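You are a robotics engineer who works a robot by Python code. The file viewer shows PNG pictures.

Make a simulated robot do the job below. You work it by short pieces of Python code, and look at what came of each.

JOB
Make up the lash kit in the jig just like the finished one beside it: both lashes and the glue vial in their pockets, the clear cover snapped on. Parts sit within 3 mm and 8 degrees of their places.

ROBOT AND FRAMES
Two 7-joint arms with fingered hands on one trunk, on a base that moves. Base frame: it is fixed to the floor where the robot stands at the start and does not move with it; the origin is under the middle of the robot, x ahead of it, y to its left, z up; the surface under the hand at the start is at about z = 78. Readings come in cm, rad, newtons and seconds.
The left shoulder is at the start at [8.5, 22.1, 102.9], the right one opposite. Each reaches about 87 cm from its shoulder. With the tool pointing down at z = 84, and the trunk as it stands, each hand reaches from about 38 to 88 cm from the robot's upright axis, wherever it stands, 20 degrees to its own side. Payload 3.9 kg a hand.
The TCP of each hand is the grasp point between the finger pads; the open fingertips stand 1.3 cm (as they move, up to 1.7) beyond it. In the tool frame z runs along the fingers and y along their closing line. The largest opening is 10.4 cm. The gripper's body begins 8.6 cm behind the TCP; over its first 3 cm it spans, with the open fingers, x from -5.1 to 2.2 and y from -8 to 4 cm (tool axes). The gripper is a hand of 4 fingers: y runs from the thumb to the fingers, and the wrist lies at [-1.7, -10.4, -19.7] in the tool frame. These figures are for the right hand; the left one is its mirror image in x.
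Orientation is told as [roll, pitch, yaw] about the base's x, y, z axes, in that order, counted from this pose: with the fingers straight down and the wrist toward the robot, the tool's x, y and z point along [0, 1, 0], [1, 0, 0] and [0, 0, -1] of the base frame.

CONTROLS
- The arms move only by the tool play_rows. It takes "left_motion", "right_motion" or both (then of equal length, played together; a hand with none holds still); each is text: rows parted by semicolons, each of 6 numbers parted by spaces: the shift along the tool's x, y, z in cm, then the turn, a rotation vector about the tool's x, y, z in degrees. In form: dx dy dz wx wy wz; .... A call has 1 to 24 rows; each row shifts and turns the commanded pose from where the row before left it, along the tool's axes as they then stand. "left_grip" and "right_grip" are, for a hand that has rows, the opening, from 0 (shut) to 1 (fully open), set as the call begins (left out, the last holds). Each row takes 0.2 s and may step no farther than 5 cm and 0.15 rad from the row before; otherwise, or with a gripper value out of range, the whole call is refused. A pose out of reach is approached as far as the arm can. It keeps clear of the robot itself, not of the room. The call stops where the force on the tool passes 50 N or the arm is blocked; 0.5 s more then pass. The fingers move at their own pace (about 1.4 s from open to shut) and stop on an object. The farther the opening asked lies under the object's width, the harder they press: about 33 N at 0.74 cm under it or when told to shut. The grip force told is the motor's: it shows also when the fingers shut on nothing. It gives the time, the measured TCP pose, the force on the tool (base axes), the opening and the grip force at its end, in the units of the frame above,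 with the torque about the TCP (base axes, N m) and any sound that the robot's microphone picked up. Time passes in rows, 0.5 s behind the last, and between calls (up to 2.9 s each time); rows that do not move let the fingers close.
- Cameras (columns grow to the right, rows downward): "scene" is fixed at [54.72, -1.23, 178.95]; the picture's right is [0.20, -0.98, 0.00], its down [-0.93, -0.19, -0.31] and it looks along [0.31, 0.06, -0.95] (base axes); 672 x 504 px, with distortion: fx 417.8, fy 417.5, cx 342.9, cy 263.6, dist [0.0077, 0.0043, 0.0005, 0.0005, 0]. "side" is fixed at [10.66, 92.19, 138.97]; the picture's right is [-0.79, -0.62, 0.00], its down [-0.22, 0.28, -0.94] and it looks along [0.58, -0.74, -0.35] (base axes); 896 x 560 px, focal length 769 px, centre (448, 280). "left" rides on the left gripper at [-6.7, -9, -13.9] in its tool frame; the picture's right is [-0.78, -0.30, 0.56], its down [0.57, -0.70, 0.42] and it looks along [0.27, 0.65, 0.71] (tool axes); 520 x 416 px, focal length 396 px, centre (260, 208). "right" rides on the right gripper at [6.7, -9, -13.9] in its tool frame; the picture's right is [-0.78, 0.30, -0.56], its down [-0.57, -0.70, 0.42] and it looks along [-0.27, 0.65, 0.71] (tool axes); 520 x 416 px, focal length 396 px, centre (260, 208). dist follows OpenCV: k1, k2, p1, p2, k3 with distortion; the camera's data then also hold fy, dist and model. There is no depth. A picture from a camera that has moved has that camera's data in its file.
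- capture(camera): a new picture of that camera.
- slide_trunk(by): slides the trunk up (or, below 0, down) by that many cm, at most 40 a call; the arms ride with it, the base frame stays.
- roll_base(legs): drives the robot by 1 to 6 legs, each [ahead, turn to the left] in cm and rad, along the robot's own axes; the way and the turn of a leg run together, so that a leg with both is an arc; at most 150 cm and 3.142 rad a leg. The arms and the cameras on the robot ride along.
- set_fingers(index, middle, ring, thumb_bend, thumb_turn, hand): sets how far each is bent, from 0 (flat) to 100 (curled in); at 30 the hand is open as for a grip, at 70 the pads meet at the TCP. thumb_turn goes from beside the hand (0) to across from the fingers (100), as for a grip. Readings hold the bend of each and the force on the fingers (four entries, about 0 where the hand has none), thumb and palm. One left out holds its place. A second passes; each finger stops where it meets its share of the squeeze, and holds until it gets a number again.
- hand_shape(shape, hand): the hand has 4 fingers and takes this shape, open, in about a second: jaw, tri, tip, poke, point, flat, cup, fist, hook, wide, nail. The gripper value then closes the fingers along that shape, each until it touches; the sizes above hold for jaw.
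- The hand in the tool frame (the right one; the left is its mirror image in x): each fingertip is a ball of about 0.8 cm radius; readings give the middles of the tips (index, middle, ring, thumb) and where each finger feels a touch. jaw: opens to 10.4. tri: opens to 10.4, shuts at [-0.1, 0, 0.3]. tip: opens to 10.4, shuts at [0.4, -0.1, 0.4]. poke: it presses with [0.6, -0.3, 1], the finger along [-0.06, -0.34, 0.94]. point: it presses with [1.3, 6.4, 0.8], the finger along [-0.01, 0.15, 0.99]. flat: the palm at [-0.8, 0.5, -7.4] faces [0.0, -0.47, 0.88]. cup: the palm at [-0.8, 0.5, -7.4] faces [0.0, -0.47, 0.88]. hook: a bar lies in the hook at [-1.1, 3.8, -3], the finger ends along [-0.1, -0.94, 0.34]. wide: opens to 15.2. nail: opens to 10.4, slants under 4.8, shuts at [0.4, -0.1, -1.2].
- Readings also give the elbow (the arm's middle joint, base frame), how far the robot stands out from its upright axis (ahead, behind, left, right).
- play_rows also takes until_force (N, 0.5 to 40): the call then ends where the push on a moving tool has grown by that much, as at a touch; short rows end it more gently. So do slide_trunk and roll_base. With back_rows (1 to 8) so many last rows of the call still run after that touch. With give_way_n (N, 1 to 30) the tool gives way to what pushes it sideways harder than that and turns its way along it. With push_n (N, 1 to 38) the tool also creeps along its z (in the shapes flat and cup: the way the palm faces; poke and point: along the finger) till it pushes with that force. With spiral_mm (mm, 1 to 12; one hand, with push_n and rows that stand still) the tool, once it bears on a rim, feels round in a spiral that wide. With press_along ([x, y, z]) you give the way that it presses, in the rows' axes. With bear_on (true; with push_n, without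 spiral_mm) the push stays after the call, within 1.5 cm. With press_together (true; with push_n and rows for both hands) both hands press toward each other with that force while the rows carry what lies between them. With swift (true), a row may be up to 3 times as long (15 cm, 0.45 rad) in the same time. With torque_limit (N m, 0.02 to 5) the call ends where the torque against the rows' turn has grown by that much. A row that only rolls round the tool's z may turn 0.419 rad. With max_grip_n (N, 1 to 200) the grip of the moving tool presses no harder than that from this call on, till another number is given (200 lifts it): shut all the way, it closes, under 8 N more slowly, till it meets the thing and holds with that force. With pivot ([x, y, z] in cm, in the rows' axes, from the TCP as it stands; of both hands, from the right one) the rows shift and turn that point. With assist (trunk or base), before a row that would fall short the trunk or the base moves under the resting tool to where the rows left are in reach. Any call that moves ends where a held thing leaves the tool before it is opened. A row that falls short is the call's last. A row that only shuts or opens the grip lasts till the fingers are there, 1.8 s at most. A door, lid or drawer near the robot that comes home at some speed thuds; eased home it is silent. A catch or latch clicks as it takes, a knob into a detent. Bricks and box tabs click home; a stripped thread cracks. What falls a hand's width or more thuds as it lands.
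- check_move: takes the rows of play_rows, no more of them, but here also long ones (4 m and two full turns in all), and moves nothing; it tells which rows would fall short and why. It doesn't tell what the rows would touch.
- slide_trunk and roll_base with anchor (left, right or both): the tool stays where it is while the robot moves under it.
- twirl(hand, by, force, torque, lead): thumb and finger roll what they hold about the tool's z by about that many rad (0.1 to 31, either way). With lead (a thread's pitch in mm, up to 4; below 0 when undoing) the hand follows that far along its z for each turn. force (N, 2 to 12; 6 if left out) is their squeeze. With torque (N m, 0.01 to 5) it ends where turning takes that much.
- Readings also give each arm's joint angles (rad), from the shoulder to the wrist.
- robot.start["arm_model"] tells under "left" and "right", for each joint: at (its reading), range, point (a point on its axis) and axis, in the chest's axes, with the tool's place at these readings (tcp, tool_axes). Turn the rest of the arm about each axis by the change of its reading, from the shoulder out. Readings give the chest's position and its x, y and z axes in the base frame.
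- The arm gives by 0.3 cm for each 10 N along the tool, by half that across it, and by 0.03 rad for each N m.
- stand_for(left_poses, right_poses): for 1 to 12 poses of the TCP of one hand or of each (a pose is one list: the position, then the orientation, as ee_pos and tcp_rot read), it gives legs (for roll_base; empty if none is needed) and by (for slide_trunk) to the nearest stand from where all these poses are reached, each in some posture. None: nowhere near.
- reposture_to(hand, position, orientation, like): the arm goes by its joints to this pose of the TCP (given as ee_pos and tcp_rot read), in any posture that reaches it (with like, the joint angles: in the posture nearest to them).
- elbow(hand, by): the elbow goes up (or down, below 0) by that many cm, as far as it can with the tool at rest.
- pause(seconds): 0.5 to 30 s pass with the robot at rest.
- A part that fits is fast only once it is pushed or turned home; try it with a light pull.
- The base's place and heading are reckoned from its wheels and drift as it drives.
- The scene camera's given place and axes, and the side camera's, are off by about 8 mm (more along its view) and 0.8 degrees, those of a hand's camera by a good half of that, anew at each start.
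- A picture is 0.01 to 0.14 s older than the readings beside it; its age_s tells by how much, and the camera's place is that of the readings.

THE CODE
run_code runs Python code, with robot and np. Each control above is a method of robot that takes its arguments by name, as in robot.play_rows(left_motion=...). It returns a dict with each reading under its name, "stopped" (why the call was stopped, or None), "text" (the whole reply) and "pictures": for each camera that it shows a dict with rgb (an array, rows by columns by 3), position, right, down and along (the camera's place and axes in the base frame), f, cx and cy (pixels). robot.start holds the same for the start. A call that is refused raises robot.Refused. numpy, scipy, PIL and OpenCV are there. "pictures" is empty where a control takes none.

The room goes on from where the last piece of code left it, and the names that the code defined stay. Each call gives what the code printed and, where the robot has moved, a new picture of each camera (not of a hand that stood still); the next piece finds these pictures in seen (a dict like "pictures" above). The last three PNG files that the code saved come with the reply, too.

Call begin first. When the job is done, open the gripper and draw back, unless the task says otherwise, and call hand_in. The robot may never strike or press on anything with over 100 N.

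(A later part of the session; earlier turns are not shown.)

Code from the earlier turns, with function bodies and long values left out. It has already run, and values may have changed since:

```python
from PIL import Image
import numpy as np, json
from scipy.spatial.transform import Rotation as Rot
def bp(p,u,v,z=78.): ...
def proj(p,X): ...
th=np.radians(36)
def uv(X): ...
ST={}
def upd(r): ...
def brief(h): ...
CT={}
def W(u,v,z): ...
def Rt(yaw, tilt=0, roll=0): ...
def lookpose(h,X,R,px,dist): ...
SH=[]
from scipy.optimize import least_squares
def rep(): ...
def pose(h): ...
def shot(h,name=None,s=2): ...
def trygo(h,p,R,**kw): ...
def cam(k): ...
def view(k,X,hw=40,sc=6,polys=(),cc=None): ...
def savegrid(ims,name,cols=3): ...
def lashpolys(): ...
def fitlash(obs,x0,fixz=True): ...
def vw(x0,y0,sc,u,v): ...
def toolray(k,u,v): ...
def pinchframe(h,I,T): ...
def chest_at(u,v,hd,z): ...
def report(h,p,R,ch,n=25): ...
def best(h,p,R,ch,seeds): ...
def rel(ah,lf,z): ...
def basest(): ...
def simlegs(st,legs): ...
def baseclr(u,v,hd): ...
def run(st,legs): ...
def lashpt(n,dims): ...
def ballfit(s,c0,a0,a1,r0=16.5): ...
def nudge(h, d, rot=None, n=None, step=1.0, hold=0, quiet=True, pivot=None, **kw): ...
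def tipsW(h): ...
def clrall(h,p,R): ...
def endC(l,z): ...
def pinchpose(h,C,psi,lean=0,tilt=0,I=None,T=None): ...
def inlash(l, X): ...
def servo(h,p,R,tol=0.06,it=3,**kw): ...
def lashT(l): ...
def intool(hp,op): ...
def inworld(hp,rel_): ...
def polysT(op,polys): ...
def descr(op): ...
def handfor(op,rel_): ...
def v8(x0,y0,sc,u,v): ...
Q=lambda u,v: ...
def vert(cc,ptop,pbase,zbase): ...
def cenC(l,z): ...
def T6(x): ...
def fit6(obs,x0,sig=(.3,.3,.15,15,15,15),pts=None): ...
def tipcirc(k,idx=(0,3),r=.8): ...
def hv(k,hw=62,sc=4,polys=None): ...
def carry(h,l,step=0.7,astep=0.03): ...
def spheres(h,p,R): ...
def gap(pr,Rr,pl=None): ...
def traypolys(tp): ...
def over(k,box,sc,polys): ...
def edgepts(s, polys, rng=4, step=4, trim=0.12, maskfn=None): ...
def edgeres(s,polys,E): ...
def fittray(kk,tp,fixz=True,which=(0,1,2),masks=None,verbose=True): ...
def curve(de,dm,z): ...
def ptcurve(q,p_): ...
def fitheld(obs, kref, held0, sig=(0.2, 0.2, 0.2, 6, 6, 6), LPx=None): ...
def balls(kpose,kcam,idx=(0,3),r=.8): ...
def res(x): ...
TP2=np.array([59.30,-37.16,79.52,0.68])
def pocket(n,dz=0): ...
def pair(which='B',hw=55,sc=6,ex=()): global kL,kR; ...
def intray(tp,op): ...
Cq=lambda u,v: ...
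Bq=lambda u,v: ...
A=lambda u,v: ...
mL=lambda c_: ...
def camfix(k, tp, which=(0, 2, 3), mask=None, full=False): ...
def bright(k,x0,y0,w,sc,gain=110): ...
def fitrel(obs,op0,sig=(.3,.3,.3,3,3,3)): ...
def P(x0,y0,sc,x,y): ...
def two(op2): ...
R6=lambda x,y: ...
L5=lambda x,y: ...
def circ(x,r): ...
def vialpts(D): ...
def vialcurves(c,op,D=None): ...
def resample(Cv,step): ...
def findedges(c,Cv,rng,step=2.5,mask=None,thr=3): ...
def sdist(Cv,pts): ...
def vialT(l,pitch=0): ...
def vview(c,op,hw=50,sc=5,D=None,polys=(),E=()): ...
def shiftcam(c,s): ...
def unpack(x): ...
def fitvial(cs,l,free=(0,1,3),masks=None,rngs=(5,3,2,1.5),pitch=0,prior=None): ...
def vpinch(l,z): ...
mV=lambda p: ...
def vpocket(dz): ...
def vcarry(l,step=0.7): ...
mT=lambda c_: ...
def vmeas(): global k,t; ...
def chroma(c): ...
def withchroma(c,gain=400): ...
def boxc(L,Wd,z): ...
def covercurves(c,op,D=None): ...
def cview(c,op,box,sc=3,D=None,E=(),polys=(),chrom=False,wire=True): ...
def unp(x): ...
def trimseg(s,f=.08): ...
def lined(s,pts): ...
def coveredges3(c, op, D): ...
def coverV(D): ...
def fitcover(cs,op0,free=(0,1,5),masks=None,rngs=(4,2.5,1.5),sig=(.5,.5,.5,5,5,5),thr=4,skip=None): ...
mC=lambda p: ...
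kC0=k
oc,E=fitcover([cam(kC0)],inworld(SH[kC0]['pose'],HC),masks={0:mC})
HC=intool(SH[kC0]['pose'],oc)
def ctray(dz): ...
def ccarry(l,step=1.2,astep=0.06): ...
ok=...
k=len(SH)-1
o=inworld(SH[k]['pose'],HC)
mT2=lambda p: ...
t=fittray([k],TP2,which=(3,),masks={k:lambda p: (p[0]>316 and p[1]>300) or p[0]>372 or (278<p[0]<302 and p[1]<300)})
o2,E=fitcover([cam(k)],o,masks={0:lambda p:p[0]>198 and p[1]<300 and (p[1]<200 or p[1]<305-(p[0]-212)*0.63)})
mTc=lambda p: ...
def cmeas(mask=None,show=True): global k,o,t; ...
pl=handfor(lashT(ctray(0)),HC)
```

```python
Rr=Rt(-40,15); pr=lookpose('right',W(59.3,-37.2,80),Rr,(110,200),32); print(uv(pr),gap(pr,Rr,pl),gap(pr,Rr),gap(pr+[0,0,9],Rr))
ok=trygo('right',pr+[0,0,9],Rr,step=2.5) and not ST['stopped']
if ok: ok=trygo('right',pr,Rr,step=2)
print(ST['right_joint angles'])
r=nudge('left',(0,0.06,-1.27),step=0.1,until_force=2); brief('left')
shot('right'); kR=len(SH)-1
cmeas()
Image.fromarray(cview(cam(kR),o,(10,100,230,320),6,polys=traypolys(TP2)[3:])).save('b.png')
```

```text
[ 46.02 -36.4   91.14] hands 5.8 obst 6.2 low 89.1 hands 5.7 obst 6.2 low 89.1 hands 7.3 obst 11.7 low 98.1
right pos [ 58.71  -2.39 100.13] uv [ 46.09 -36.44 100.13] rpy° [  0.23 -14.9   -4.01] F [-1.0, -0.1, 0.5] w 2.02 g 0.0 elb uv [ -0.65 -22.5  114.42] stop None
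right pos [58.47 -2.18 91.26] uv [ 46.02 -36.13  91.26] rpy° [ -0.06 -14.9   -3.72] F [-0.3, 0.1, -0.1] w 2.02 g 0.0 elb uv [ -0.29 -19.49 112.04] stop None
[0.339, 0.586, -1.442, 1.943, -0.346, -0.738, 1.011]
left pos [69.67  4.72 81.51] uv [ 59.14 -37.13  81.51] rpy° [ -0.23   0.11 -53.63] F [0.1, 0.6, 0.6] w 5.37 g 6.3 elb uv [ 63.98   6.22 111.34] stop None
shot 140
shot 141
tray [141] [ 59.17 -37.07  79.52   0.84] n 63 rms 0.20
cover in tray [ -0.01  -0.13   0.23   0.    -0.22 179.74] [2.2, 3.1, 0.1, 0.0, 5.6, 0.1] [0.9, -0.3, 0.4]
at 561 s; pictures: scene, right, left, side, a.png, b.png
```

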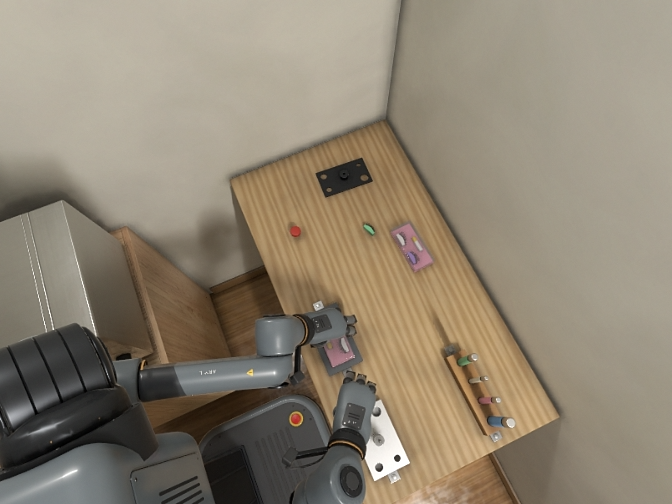

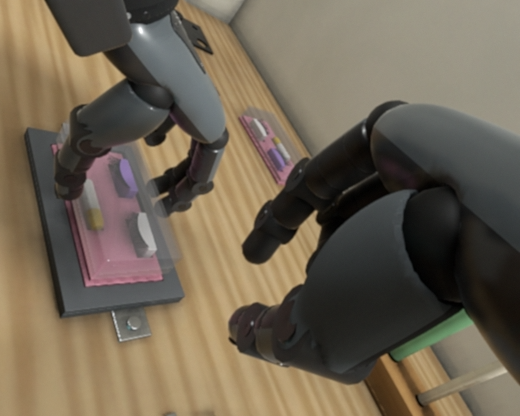

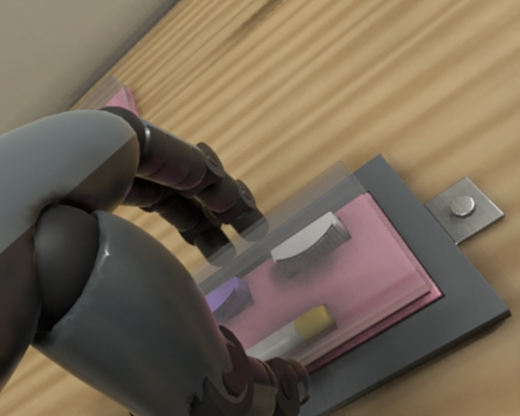

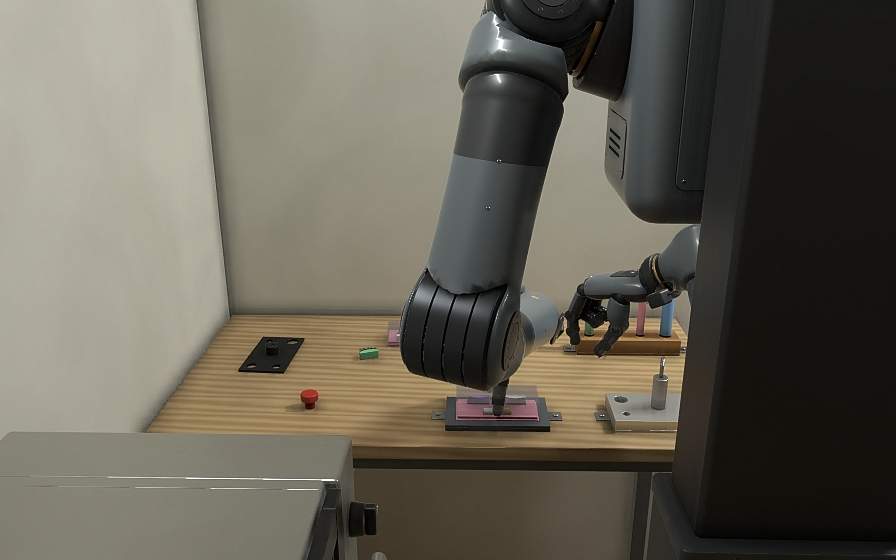

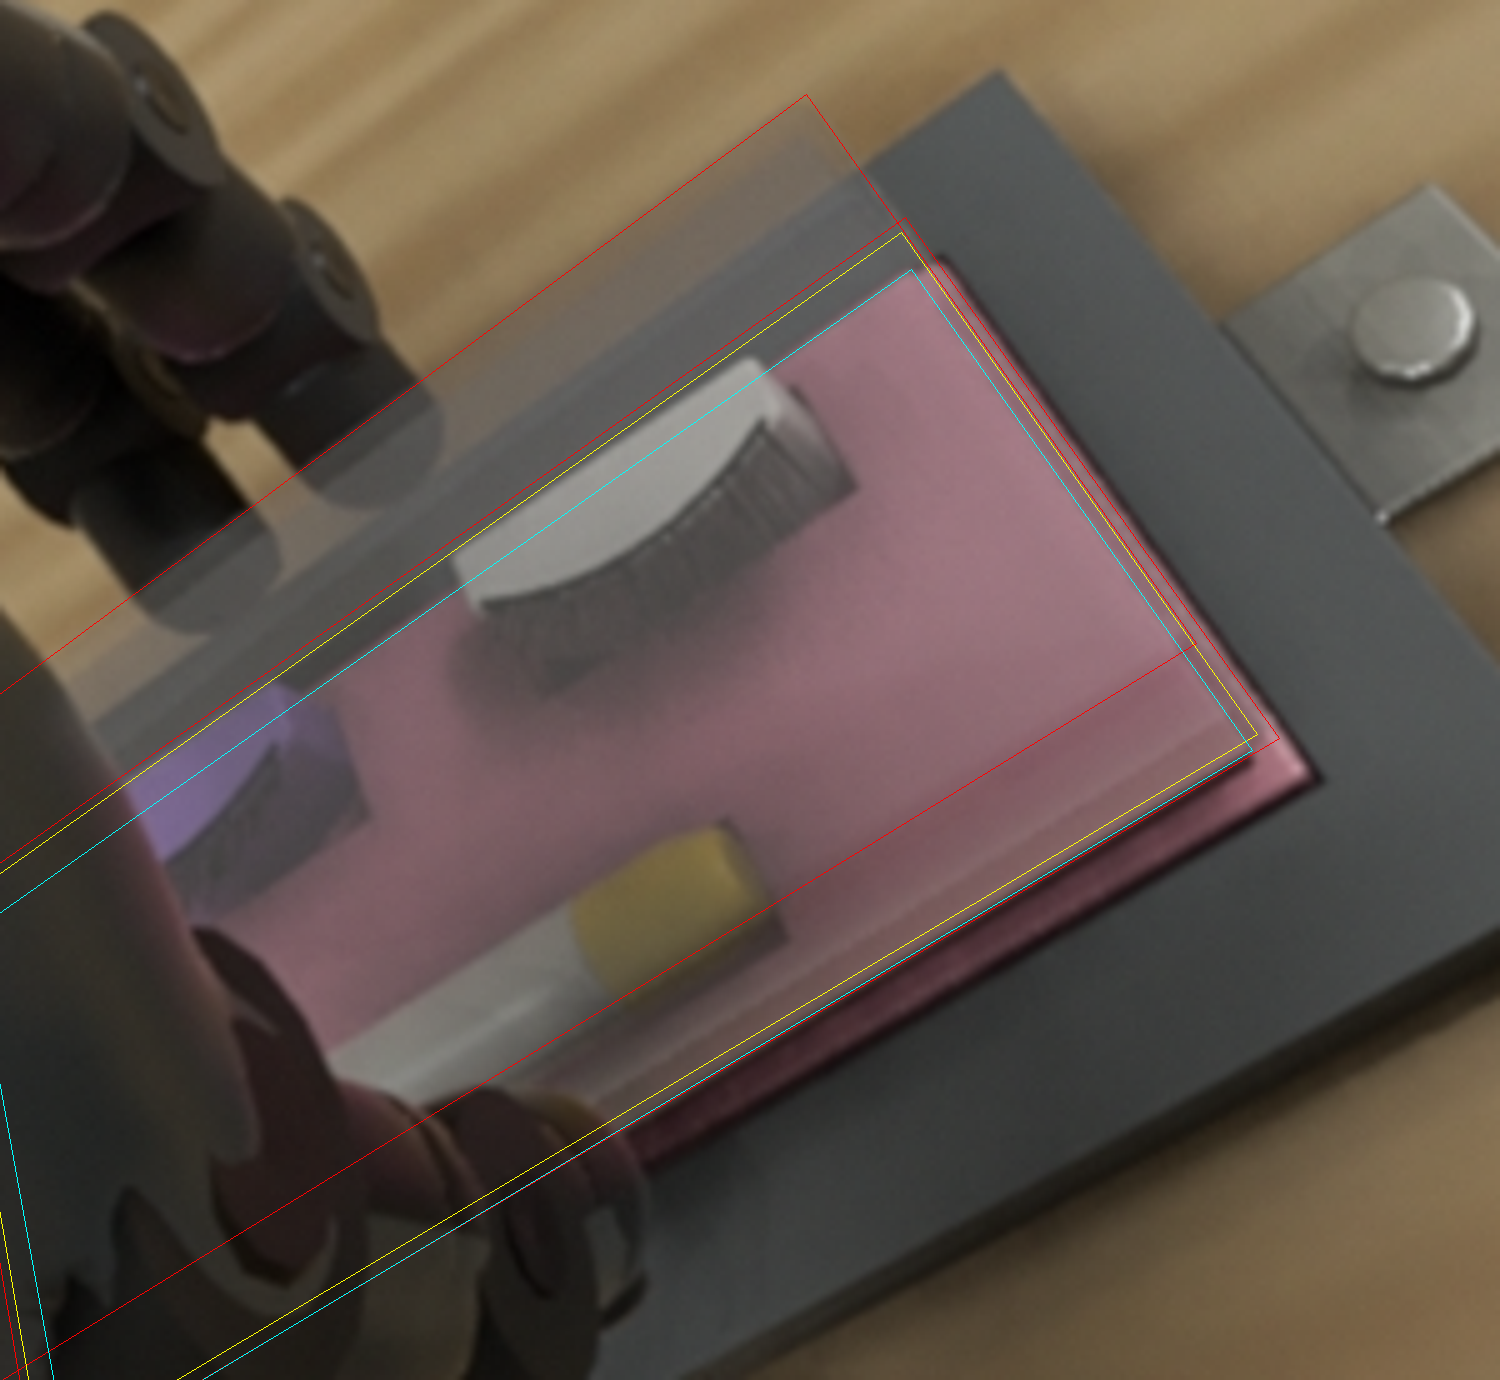

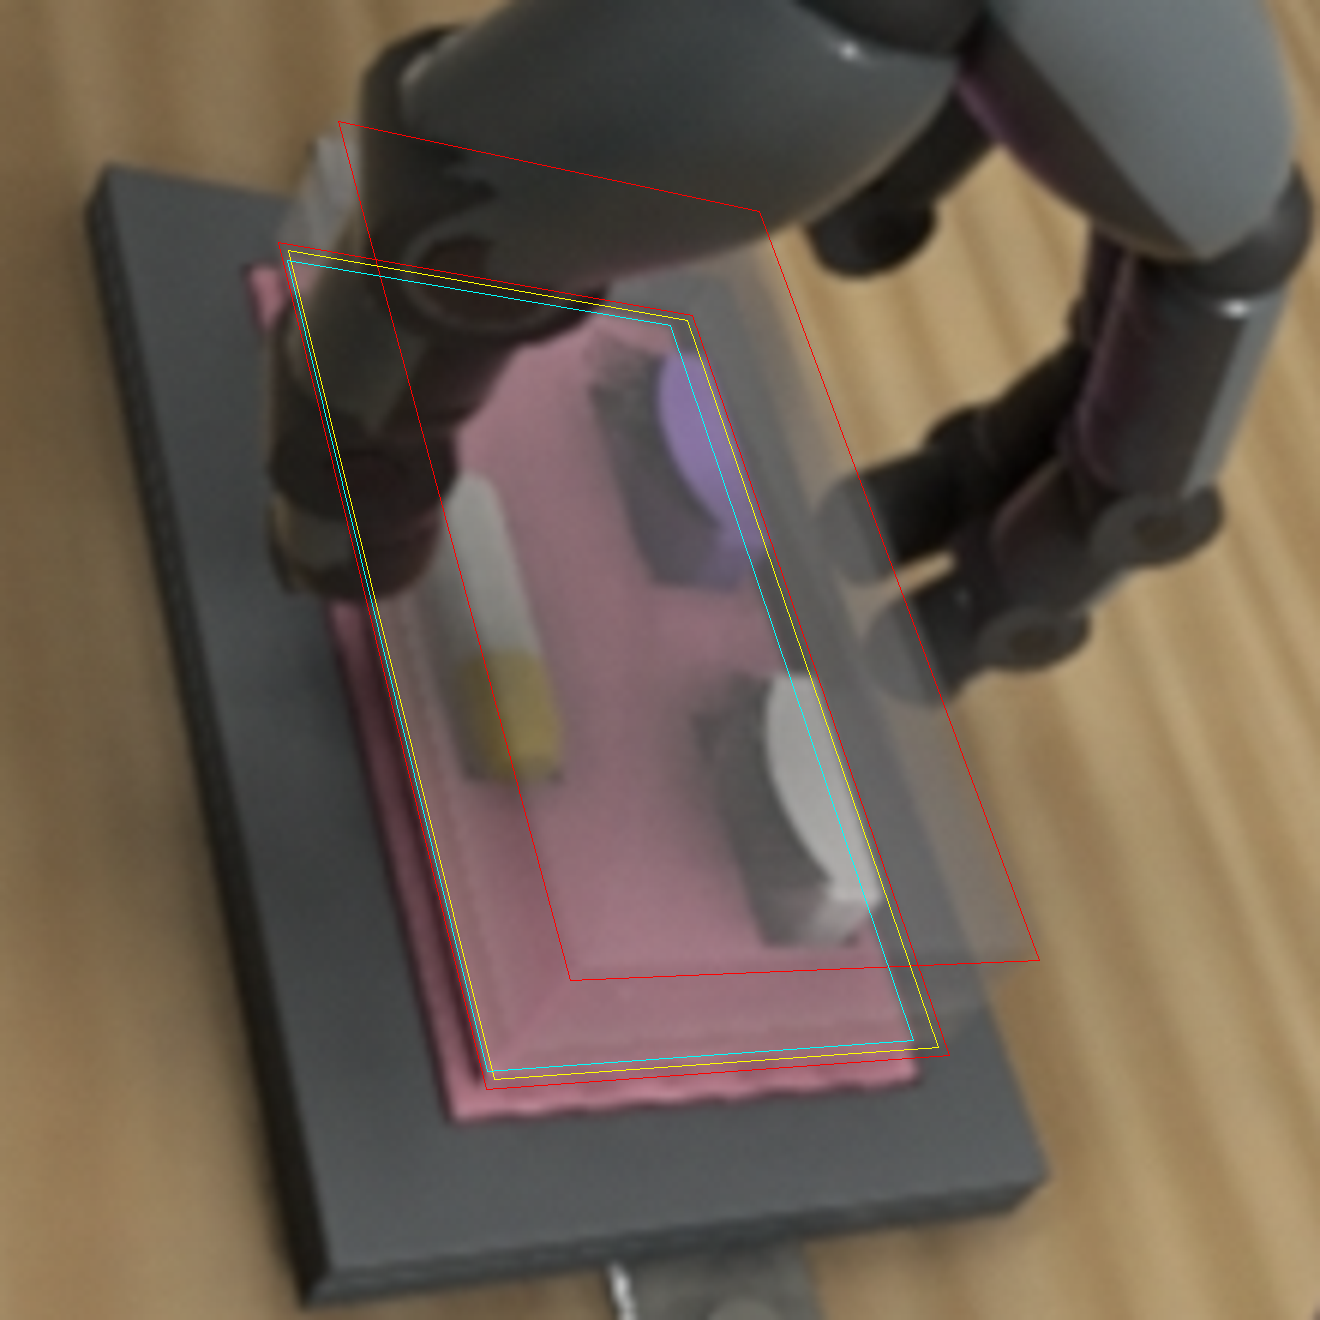

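```python
Tt=(W(*TP2[:3]),Rot.from_euler('z',th+np.radians(TP2[3])).as_matrix())
def toT(X): return Tt[1].T@(X-Tt[0])
c130=camfix(130,TP2,which=(3,),mask=lambda c_: not(105<c_[0]<210 and 130<c_[1]<255 and c_[0]>100+(c_[1]-140)*.6))
c124=camfix(124,TP2,which=(3,),mask=lambda c_: c_[0]>296 and (c_[1]>300 or c_[0]>385))
c114=camfix(114,TP2,which=(2,3),mask=lambda c_:c_[0]>335)
for q in((110,111),(241,285),(137,358)): print(toT(bp(c130,*q,79.1)))
for q in((445,157),(505,365)): print(toT(bp(c124,*q,79.1)))
def jigpoly(J,T=None):
    T=T or Tt; B=np.array([[J[1],J[3],J[4]],[J[0],J[3],J[4]],[J[0],J[2],J[4]],[J[1],J[2],J[4]]]); return T[0]+np.vstack([B,B[:1]])@T[1].T
J=np.array([-7.8,7.8,-4.45,4.45,-0.42])
ms={0:lambda p:True,1:lambda p:p[0]>262,2:lambda p:p[0]>330 or p[1]<190}
cs=[c130,c124,c114]
for rng in(4,2,1.5):
    E=[[findedges(c,trimseg(proj(c,jigpoly(J))[[i,i+1]]),rng,step=3,mask=ms[n],thr=4) for i in range(4)] for n,c in enumerate(cs)]
    f=least_squares(lambda J:np.concatenate([lined(proj(c,jigpoly(J))[[i,i+1]],E[n][i]) for n,c in enumerate(cs) for i in range(4)]),J,loss='soft_l1',f_scale=.3); J=f.x; print(J,len(f.fun),np.sqrt(np.mean(f.fun**2)))
savegrid([cview(c,o,(0,0,520,416),2,polys=[jigpoly(J)],wire=False,E=sum(E[n],[])) for n,c in enumerate(cs)],'a.png',2)
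```

```text
camfix 130 [ 0.05  0.03  0.12  0.66  0.08 -1.01] n 91 rms 0.08
camfix 124 [0.22 0.06 0.25 0.09 0.22 0.01] n 67 rms 0.12
camfix 114 [ 0.09 -0.02 -0.06  0.67 -0.2  -0.58] n 134 rms 0.21
[ 7.6  -4.25 -0.42]
[-7.75 -4.2  -0.42]
[-7.73  4.58 -0.42]
[-7.75 -4.27 -0.42]
[-7.82  4.45 -0.42]
[-7.78  7.78 -4.37  4.41 -0.5 ] 524 0.7358439866092248
[-7.78  7.77 -4.37  4.41 -0.5 ] 537 0.24377232568475501
[-7.78  7.77 -4.37  4.41 -0.5 ] 535 0.20472610700832572
at 561 s; pictures: none, as the robot has not moved
```

```python
def camjig(k,mask=None,srot=1.0,spos=1.0):
    c0=dict(cam(k)); A0=np.array([c0['right'],c0['down'],c0['along']])
    def mk(x):
        c=dict(c0); c['right'],c['down'],c['along']=A0@Rot.from_rotvec(x[:3]*0.01*srot).as_matrix().T; c['position']=c0['position']+x[3:]*0.15*spos; return c
    x=np.zeros(6); JP=jigpoly(J)
    for rng in(4,2.5,1.5):
        c=mk(x); E=[findedges(c,trimseg(proj(c,JP)[[i,i+1]],.04),rng,step=2,mask=mask,thr=4) for i in range(4)]
        f=least_squares(lambda x:np.r_[np.concatenate([lined(proj(mk(x),JP)[[i,i+1]],E[i]) for i in range(4)]),x*0.8],x,loss='soft_l1',f_scale=.3); x=f.x
    print('camjig',k,x,[len(e) for e in E],'rms %.2f'%np.sqrt(np.mean(f.fun[:-6]**2))); return mk(x),E
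mJL=lambda p:p[0]>356 or (p[0]>316 and p[1]>330) or (272<p[0]<356 and p[1]<240)
def heldvia(k,c,H):   # pose of the held thing, with the hand placed by its camera c
    c0=cam(k); A0=np.array([c0['right'],c0['down'],c0['along']]).T; A1=np.array([c['right'],c['down'],c['along']]).T; Q=A1@A0.T
    o=inworld(SH[k]['pose'],H); return c['position']+Q@(o[0]-c0['position']),Q@o[1]
cL,EL=camjig(k,mJL,srot=0.3); oL=heldvia(k,cL,HC); print('left only',intray(TP2,oL))
cR,ER=camjig(kR,lambda p:p[1]>262 or p[0]<52)
Image.fromarray(cview(cR,oL,(10,100,230,320),6,polys=traypolys(TP2)[3:]+[jigpoly(J)],E=sum(ER,[]))).save('b.png')
Image.fromarray(cview(cR,oL,(60,140,200,300),8,wire=False,chrom=True)).save('c.png')
```

```text
camjig 141 [-0.12  0.07 -0.17  0.94  0.31  0.03] [99, 73, 61, 0] rms 0.14
left only [ -0.01  -0.1    0.23   0.01  -0.24 179.87]
camjig 140 [-0.14 -0.03 -0.07  1.04  0.33 -0.9 ] [81, 56, 15, 11] rms 0.12
at 561 s; pictures: b.png, c.png
```

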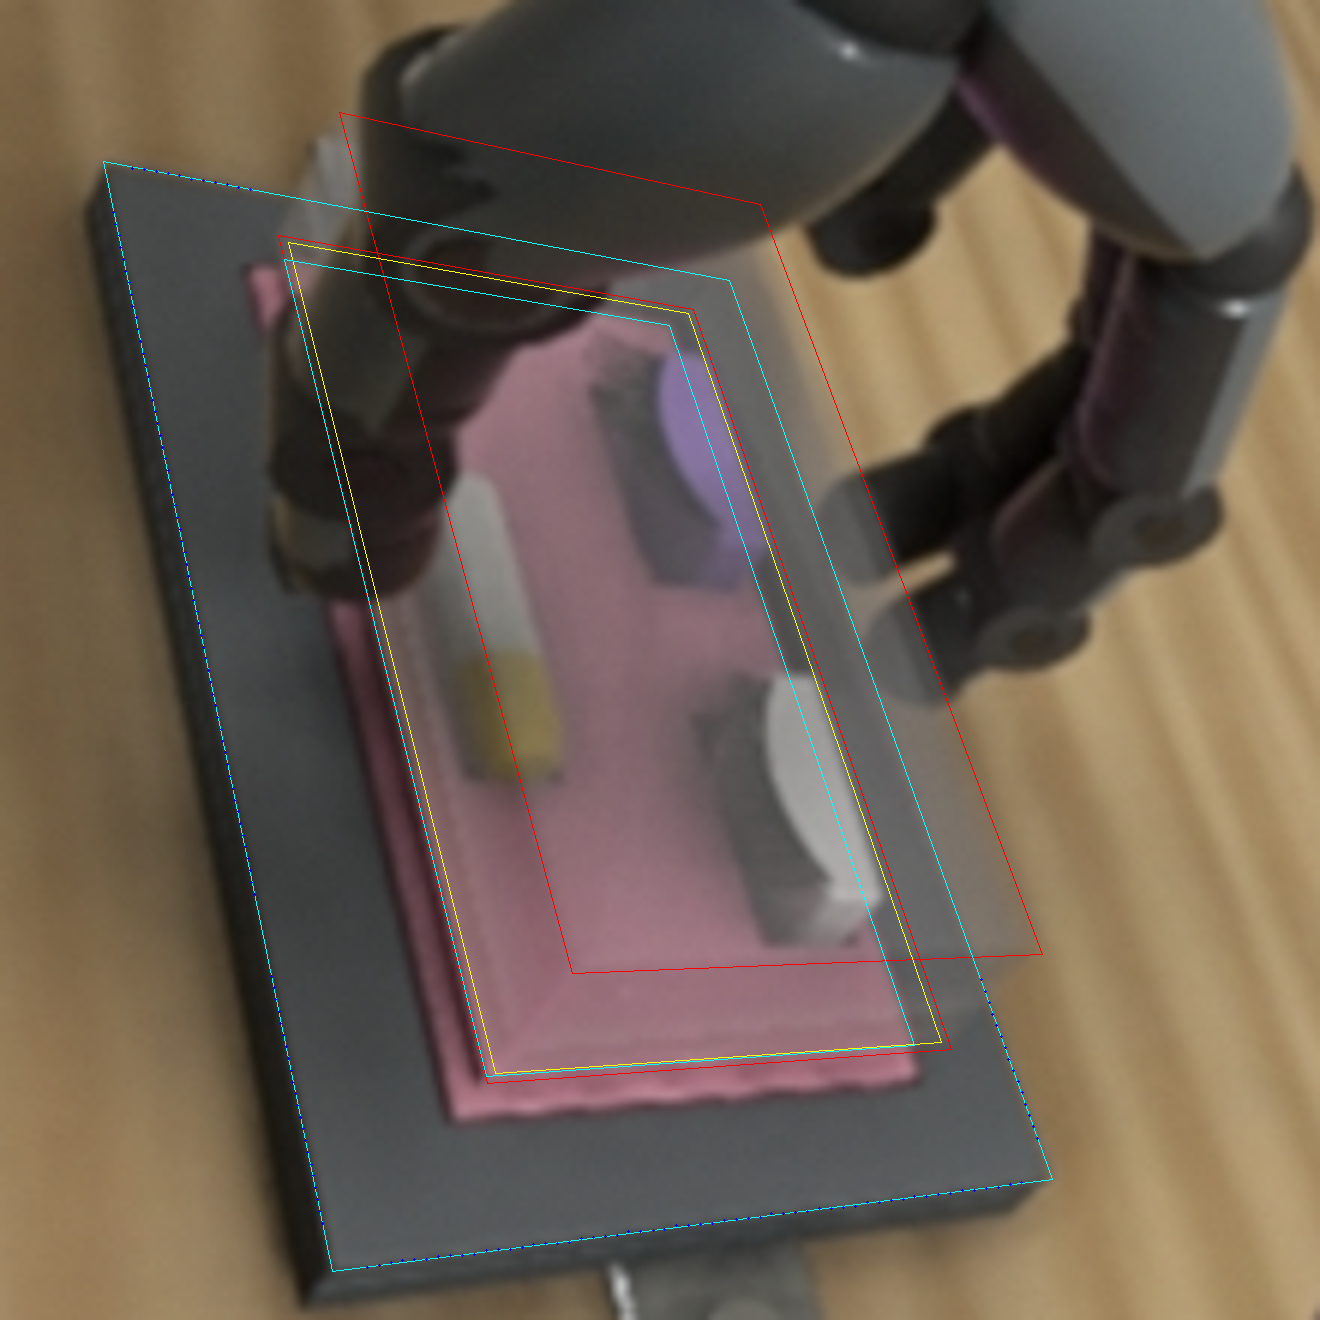

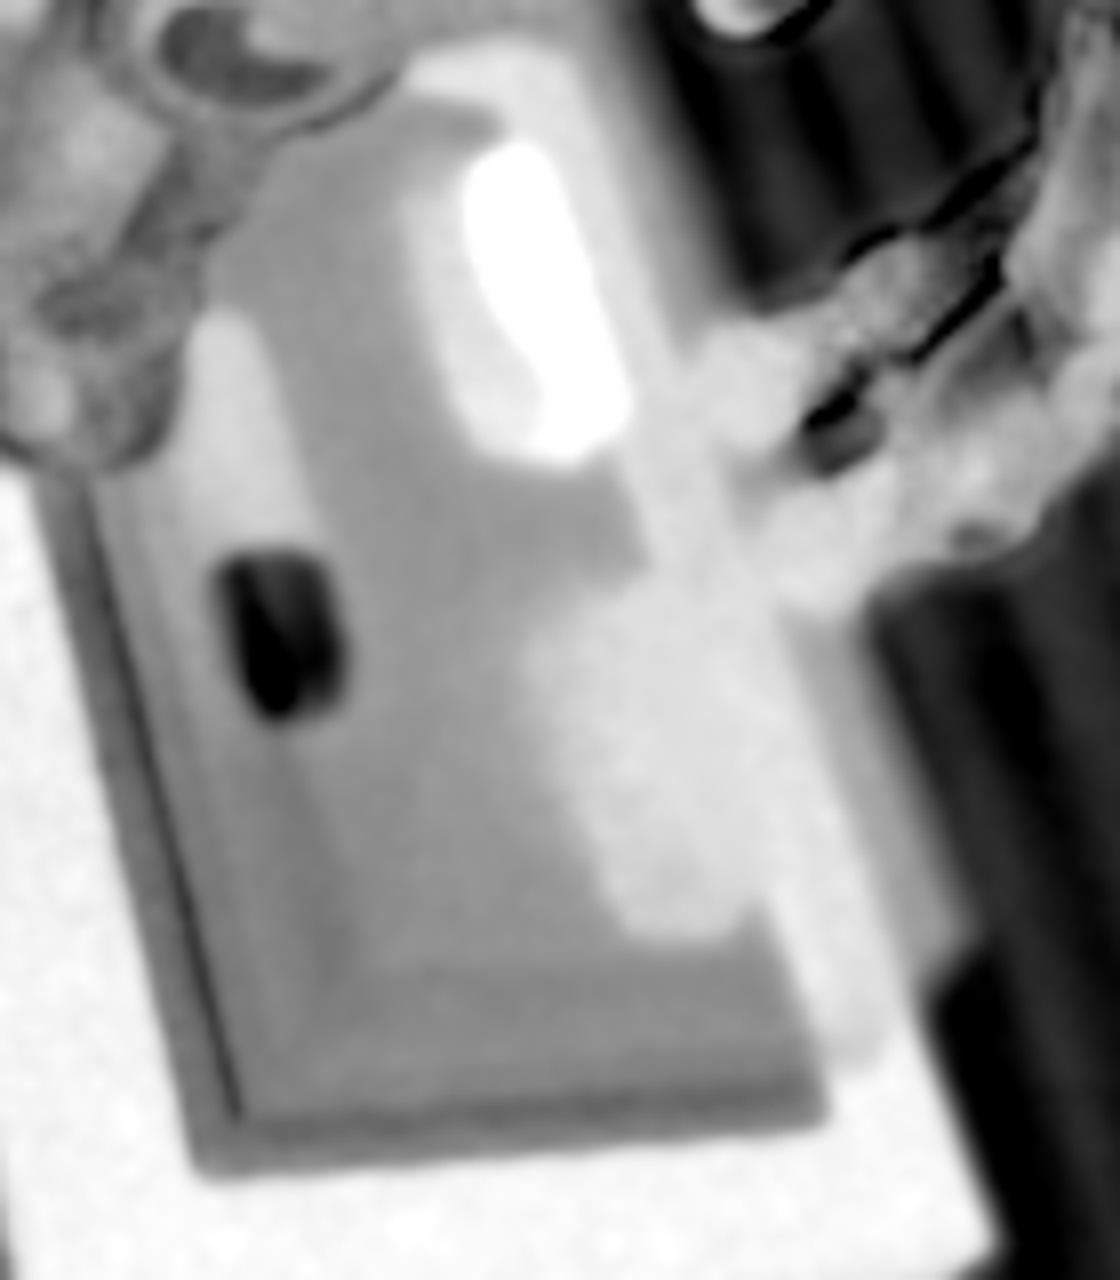

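```python
def cm2(show=True):
    global k,cL,oL
    shot('left'); k=len(SH)-1; cL,EL=camjig(k,mJL,srot=0.3); oL=heldvia(k,cL,HC); v=intray(TP2,oL)
    print('cover in tray',v,'arm z',uv(inworld(SH[k]['pose'],HC)[0])[2]-TP2[2],ST['left_finger forces'],ST['left_wrist_force'],ST['left_wrist_torque'])
    if show: Image.fromarray(cview(cL,oL,(180,140,480,416),4,polys=traypolys(TP2)[3:])).save('a.png')
    return v
nudge('left',(0.01,0.10,-0.08),rot=(0,0,0.12),n=3,hold=1); v=cm2(False)
if abs(v[1])>0.04 or abs(v[0])>0.04:
    nudge('left',(-v[0],-v[1],0),n=2,hold=1); v=cm2(False)
r=nudge('left',(0,0,-0.7),step=0.03,until_force=2.5); brief('left'); print([l for l in r['text'].split('\n') if 'sound' in l or 'heard' in l])
v=cm2()
```

```text
shot 142
camjig 142 [-0.33  0.44  0.2   0.99  0.26 -0.18] [102, 85, 61, 0] rms 0.15
cover in tray [   0.06   -0.01    0.01    0.02   -0.23 -179.65] arm z 0.046855040643336565 [2.1, 3.1, 0.1, 0.0, 5.5, 0.1] [0.5, -0.1, -0.6] [0.0, 0.03, 0.02]
shot 143
camjig 143 [-0.25  0.46  0.02  0.78  0.64 -0.23] [100, 87, 60, 0] rms 0.16
cover in tray [  -0.04    0.03    0.09    0.05   -0.27 -179.65] arm z 0.13563778595910492 [2.6, 2.8, 0.0, 0.0, 5.4, 0.1] [0.0, -0.8, -1.2] [0.0, -0.01, 0.0]
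left pos [69.66  4.74 80.82] uv [ 59.14 -37.11  80.82] rpy° [ -0.11   0.   -53.23] F [0.4, 0.3, 0.9] w 5.39 g 6.0 elb uv [ 63.79   6.08 111.1 ] stop stopped in row 23 (left hand): the force on the tool changed by as much as was asked; the commanded pose now lies on the row's line, as far along as the tool got
[]
shot 144
camjig 144 [-0.22  0.22  0.18  0.98  0.14 -0.04] [99, 89, 57, 0] rms 0.16
cover in tray [  -0.08   -0.03   -0.46    0.01   -0.2  -179.66] arm z -0.4534795231760995 [2.5, 3.0, 0.1, 0.0, 5.7, 0.0] [-0.2, 0.1, 0.5] [0.0, -0.01, 0.02]
at 570 s; pictures: scene, left, side, a.png
```

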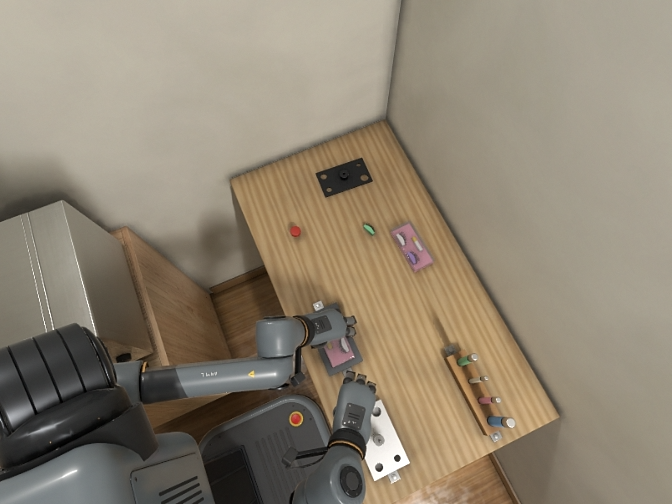

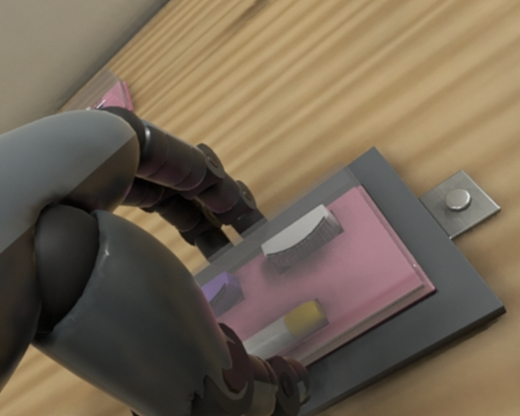

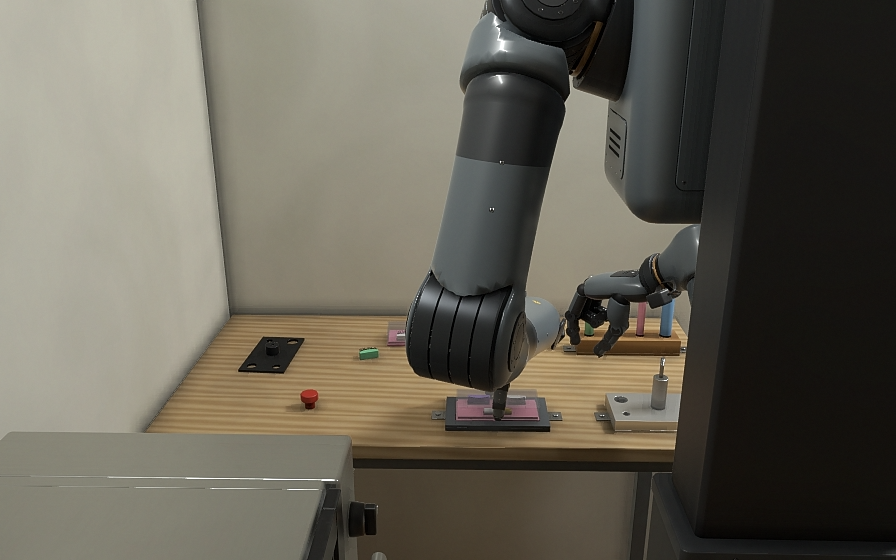

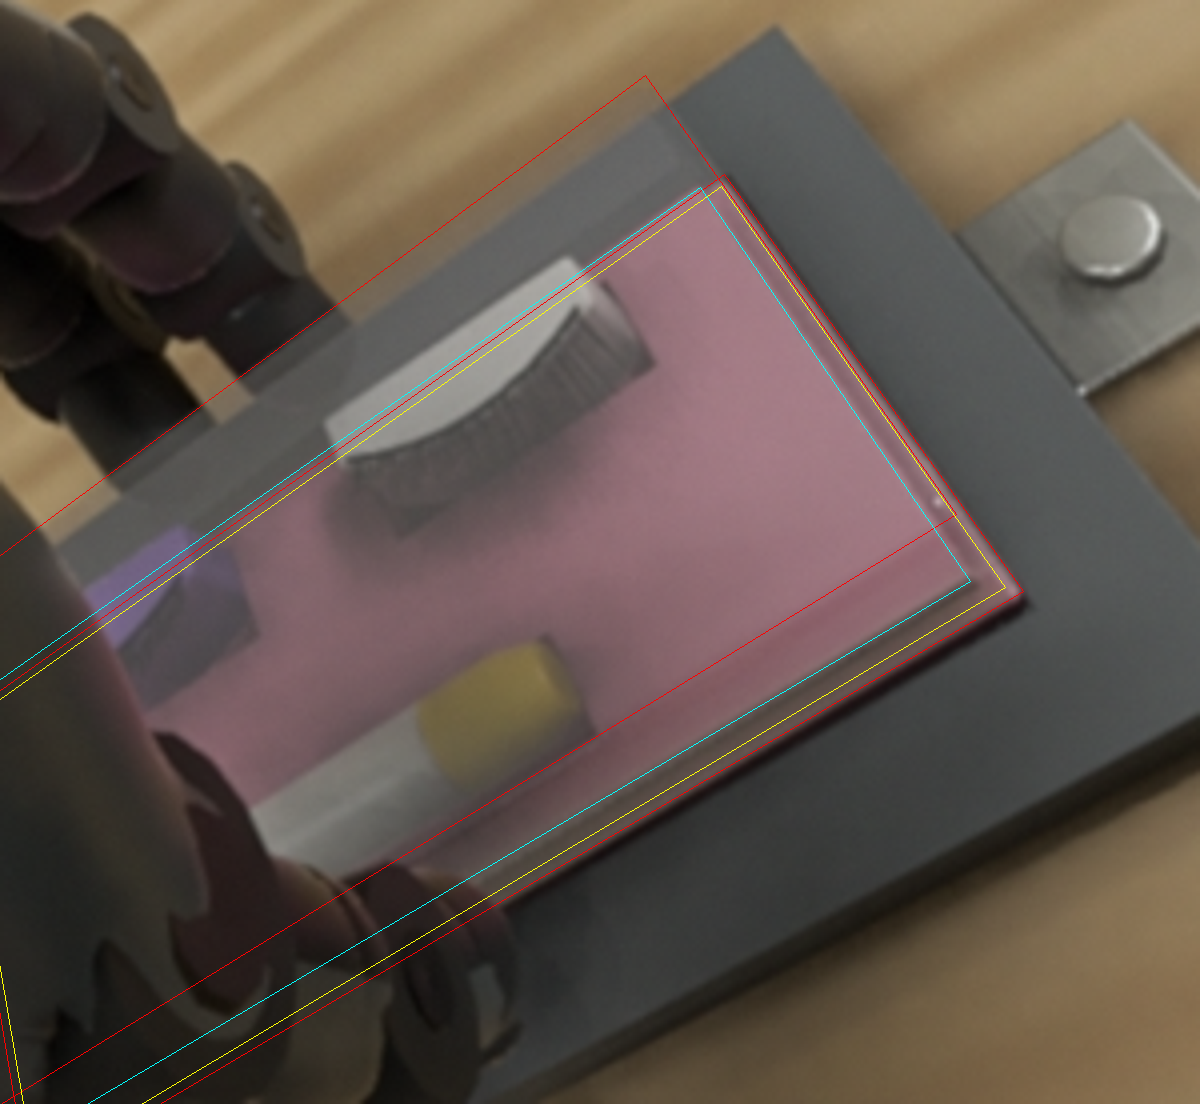

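```python
print(r['text'][-900:])
z0=ST['left_ee_pos'][2]
r=upd(robot.play_rows(left_motion='; '.join(['0 0 0 0 0 0']*10),push_n=6)); print(r['text'])
```

```text
0.8]
right_wrist_torque: [-0.01, -0.02, 0.01]
right_width: 2.02
right_gripper_force: 0.0
right_shape: tip
right_bend: [63.0, 93.0, 95.0, 62.0, 100.0]
right_finger forces: [0.0, 0.1, 0.1, 0.1, 0.0, 0.0]
right_fingertips: [[0.72, 1.67, 0.46], [-1.17, -0.28, -4.5], [-2.94, -0.7, -5.32], [0.01, -1.91, 0.32]]
right_joint angles: [0.339, 0.586, -1.442, 1.943, -0.346, -0.738, 1.011]
right_elbow: [11.22, -15.94, 112.04]
left joints allow a turn about the tool's z of: [3.665, -0.349]
trunk travel left (down, up): [-81.3, 12.7]
robot x, y, heading: [29.79, 19.51, -0.936]
stands out: [42.5, 23.9, 34.5, 41.2]
chest position: [29.56, 19.38, 135.88]
chest axes: [[0.592, -0.806, 0.0001], [0.806, 0.592, 0.0], [0.0, 0.0001, 1.0]]
stops so far: 2
stopped in row 23 (left hand): the force on the tool changed by as much as was asked; the commanded pose now lies on the row's line, as far along as the tool got
time_s: 571.7
left_ee_pos: [69.71, 4.63, 80.76]
left_tcp_rot: [-0.002, -0.002, -0.929]
left_wrist_force: [1.4, 0.8, 6.9]
left_mean force: [1.04, 1.26, 5.2]
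left_wrist_torque: [0.03, 0.02, -0.01]
left_width: 5.39
left_gripper_force: 6.8
left_shape: tri
left_bend: [49.0, 49.0, 100.0, 49.0, 100.0]
left_finger forces: [2.5, 3.1, 0.0, 0.0, 5.9, 0.0]
left_fingertips: [[-0.95, 3.46, 0.41], [1.08, 3.5, 0.41], [3.03, -0.32, -6.43], [-0.08, -3.48, 0.25]]
left_touch: [[-0.98, 2.85, 0.37], [1.12, 2.83, 0.32], -, [0.1, -2.89, 0.33]]
left_joint angles: [-0.578, 0.281, -0.372, 1.915, -0.201, -0.674, 0.45]
left_elbow: [47.72, 42.14, 111.11]
right_ee_pos: [58.43, -2.17, 91.28]
right_tcp_rot: [-0.001, -0.26, -0.065]
right_wrist_force: [0.4, 0.5, -0.3]
right_mean force: [-0.02, 0.03, 0.16]
right_wrist_torque: [-0.01, 0.03, -0.02]
right_width: 2.02
right_gripper_force: 0.1
right_shape: tip
right_bend: [63.0, 93.0, 95.0, 62.0, 100.0]
right_finger forces: [0.0, 0.0, 0.0, 0.0, 0.0, 0.0]
right_fingertips: [[0.72, 1.67, 0.46], [-1.17, -0.28, -4.5], [-2.94, -0.7, -5.32], [0.01, -1.91, 0.32]]
right_joint angles: [0.339, 0.586, -1.442, 1.943, -0.346, -0.738, 1.011]
right_elbow: [11.22, -15.94, 112.04]
left joints allow a turn about the tool's z of: [3.665, -0.349]
trunk travel left (down, up): [-81.3, 12.7]
robot x, y, heading: [29.79, 19.51, -0.936]
stands out: [42.5, 23.9, 34.4, 41.2]
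chest position: [29.53, 19.42, 135.89]
chest axes: [[0.592, -0.806, 0.0004], [0.806, 0.592, 0.0], [-0.0002, 0.0004, 1.0]]
heard: snap
stops so far: 2
at 572 s; pictures: scene, side
```

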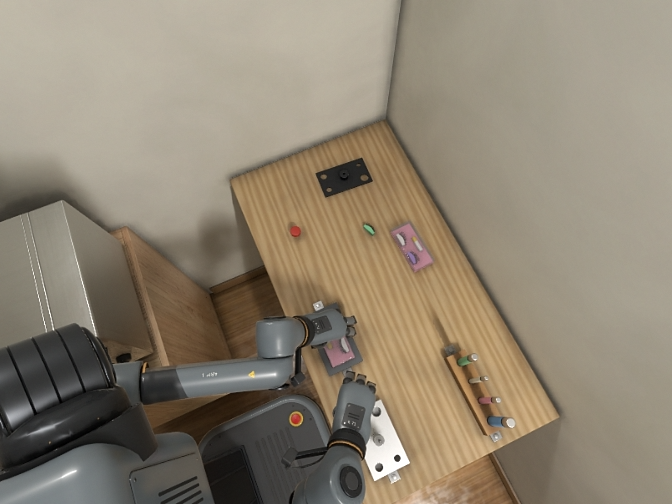

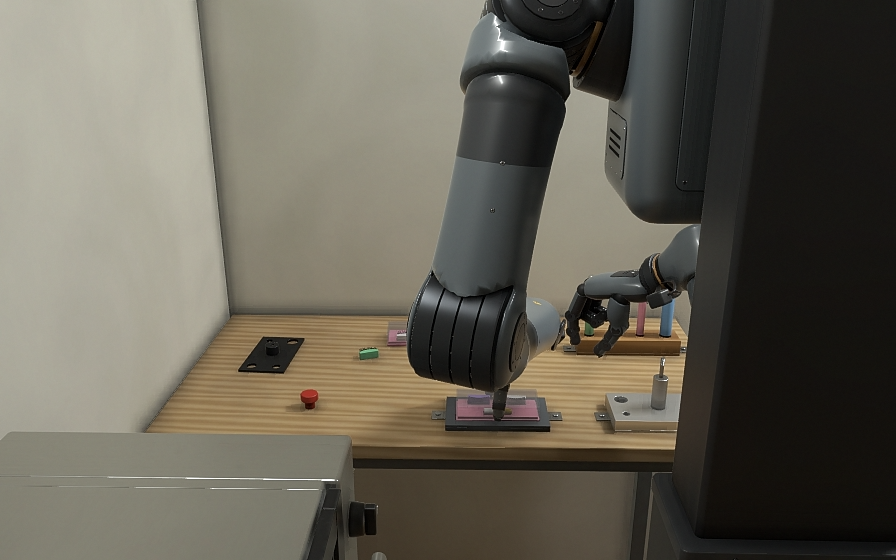

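```python
def heard(r): return [l for l in r['text'].split('\n') if 'heard' in l]
upd(robot.pause(seconds=0.6)); print(ST['left_wrist_force'],ST['left_ee_pos'])
for i in range(6):
    r=upd(robot.pause(seconds=0.5)); fz=ST['left_wrist_force'][2]; print(fz,ST['left_ee_pos'])
    if fz<1.0: break
    r=nudge('left',(0,0,min(0.12,fz*0.025)),n=2); print(heard(r))
v=cm2(False); kA=k; shot('right'); kRA=len(SH)-1
r=nudge('left',(0,0,0.24),step=0.03,until_force=2.5); print(r['stopped'],heard(r)); r=upd(robot.pause(seconds=0.6)); brief('left')
v=cm2(False); kB=k; shot('right'); kRB=len(SH)-1
cr=lambda k,box,sc: np.array(Image.fromarray(np.asarray(SH[k]['rgb']).astype(np.uint8)).crop(box).resize(((box[2]-box[0])*sc,(box[3]-box[1])*sc),Image.BICUBIC))
savegrid([cr(kA,(300,180,460,340),4),cr(kB,(300,180,460,340),4),cr(kRA,(70,225,177,332),6)[:640,:640],cr(kRB,(70,225,177,332),6)[:640,:640]],'a.png',2)
```

```text
[1.4, 1.3, 6.6] [69.71, 4.63, 80.76]
4.6 [69.71, 4.64, 80.74]
[]
2.0 [69.73, 4.67, 80.76]
[]
1.5 [69.67, 4.64, 80.86]
[]
2.2 [69.66, 4.63, 80.86]
[]
1.0 [69.64, 4.64, 80.86]
[]
0.8 [69.64, 4.64, 80.86]
shot 145
camjig 145 [-0.11  0.27  0.43  0.76  0.33 -0.35] [98, 88, 57, 0] rms 0.16
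cover in tray [  -0.09    0.01   -0.51    0.06   -0.2  -179.69] arm z -0.44808924149634777 [2.6, 3.4, 0.1, 0.0, 5.0, 0.0] [2.3, 1.4, 0.8] [0.01, 0.0, -0.02]
shot 146
None []
left pos [69.67  4.78 81.02] uv [ 59.17 -37.08  81.02] rpy° [ -0.11   0.   -53.34] F [2.1, 0.7, -0.3] w 5.38 g 6.0 elb uv [ 63.47   6.37 111.48] stop None
shot 147
camjig 147 [-0.28  0.16 -0.12  0.54  0.07  0.02] [99, 89, 58, 0] rms 0.16
cover in tray [  -0.12   -0.01   -0.26    0.04   -0.21 -179.71] arm z -0.2556014217680911 [2.4, 3.1, 0.0, 0.0, 5.1, 0.0] [2.0, 1.0, -0.5] [0.0, 0.01, -0.02]
shot 148
at 582 s; pictures: scene, side, a.png
```

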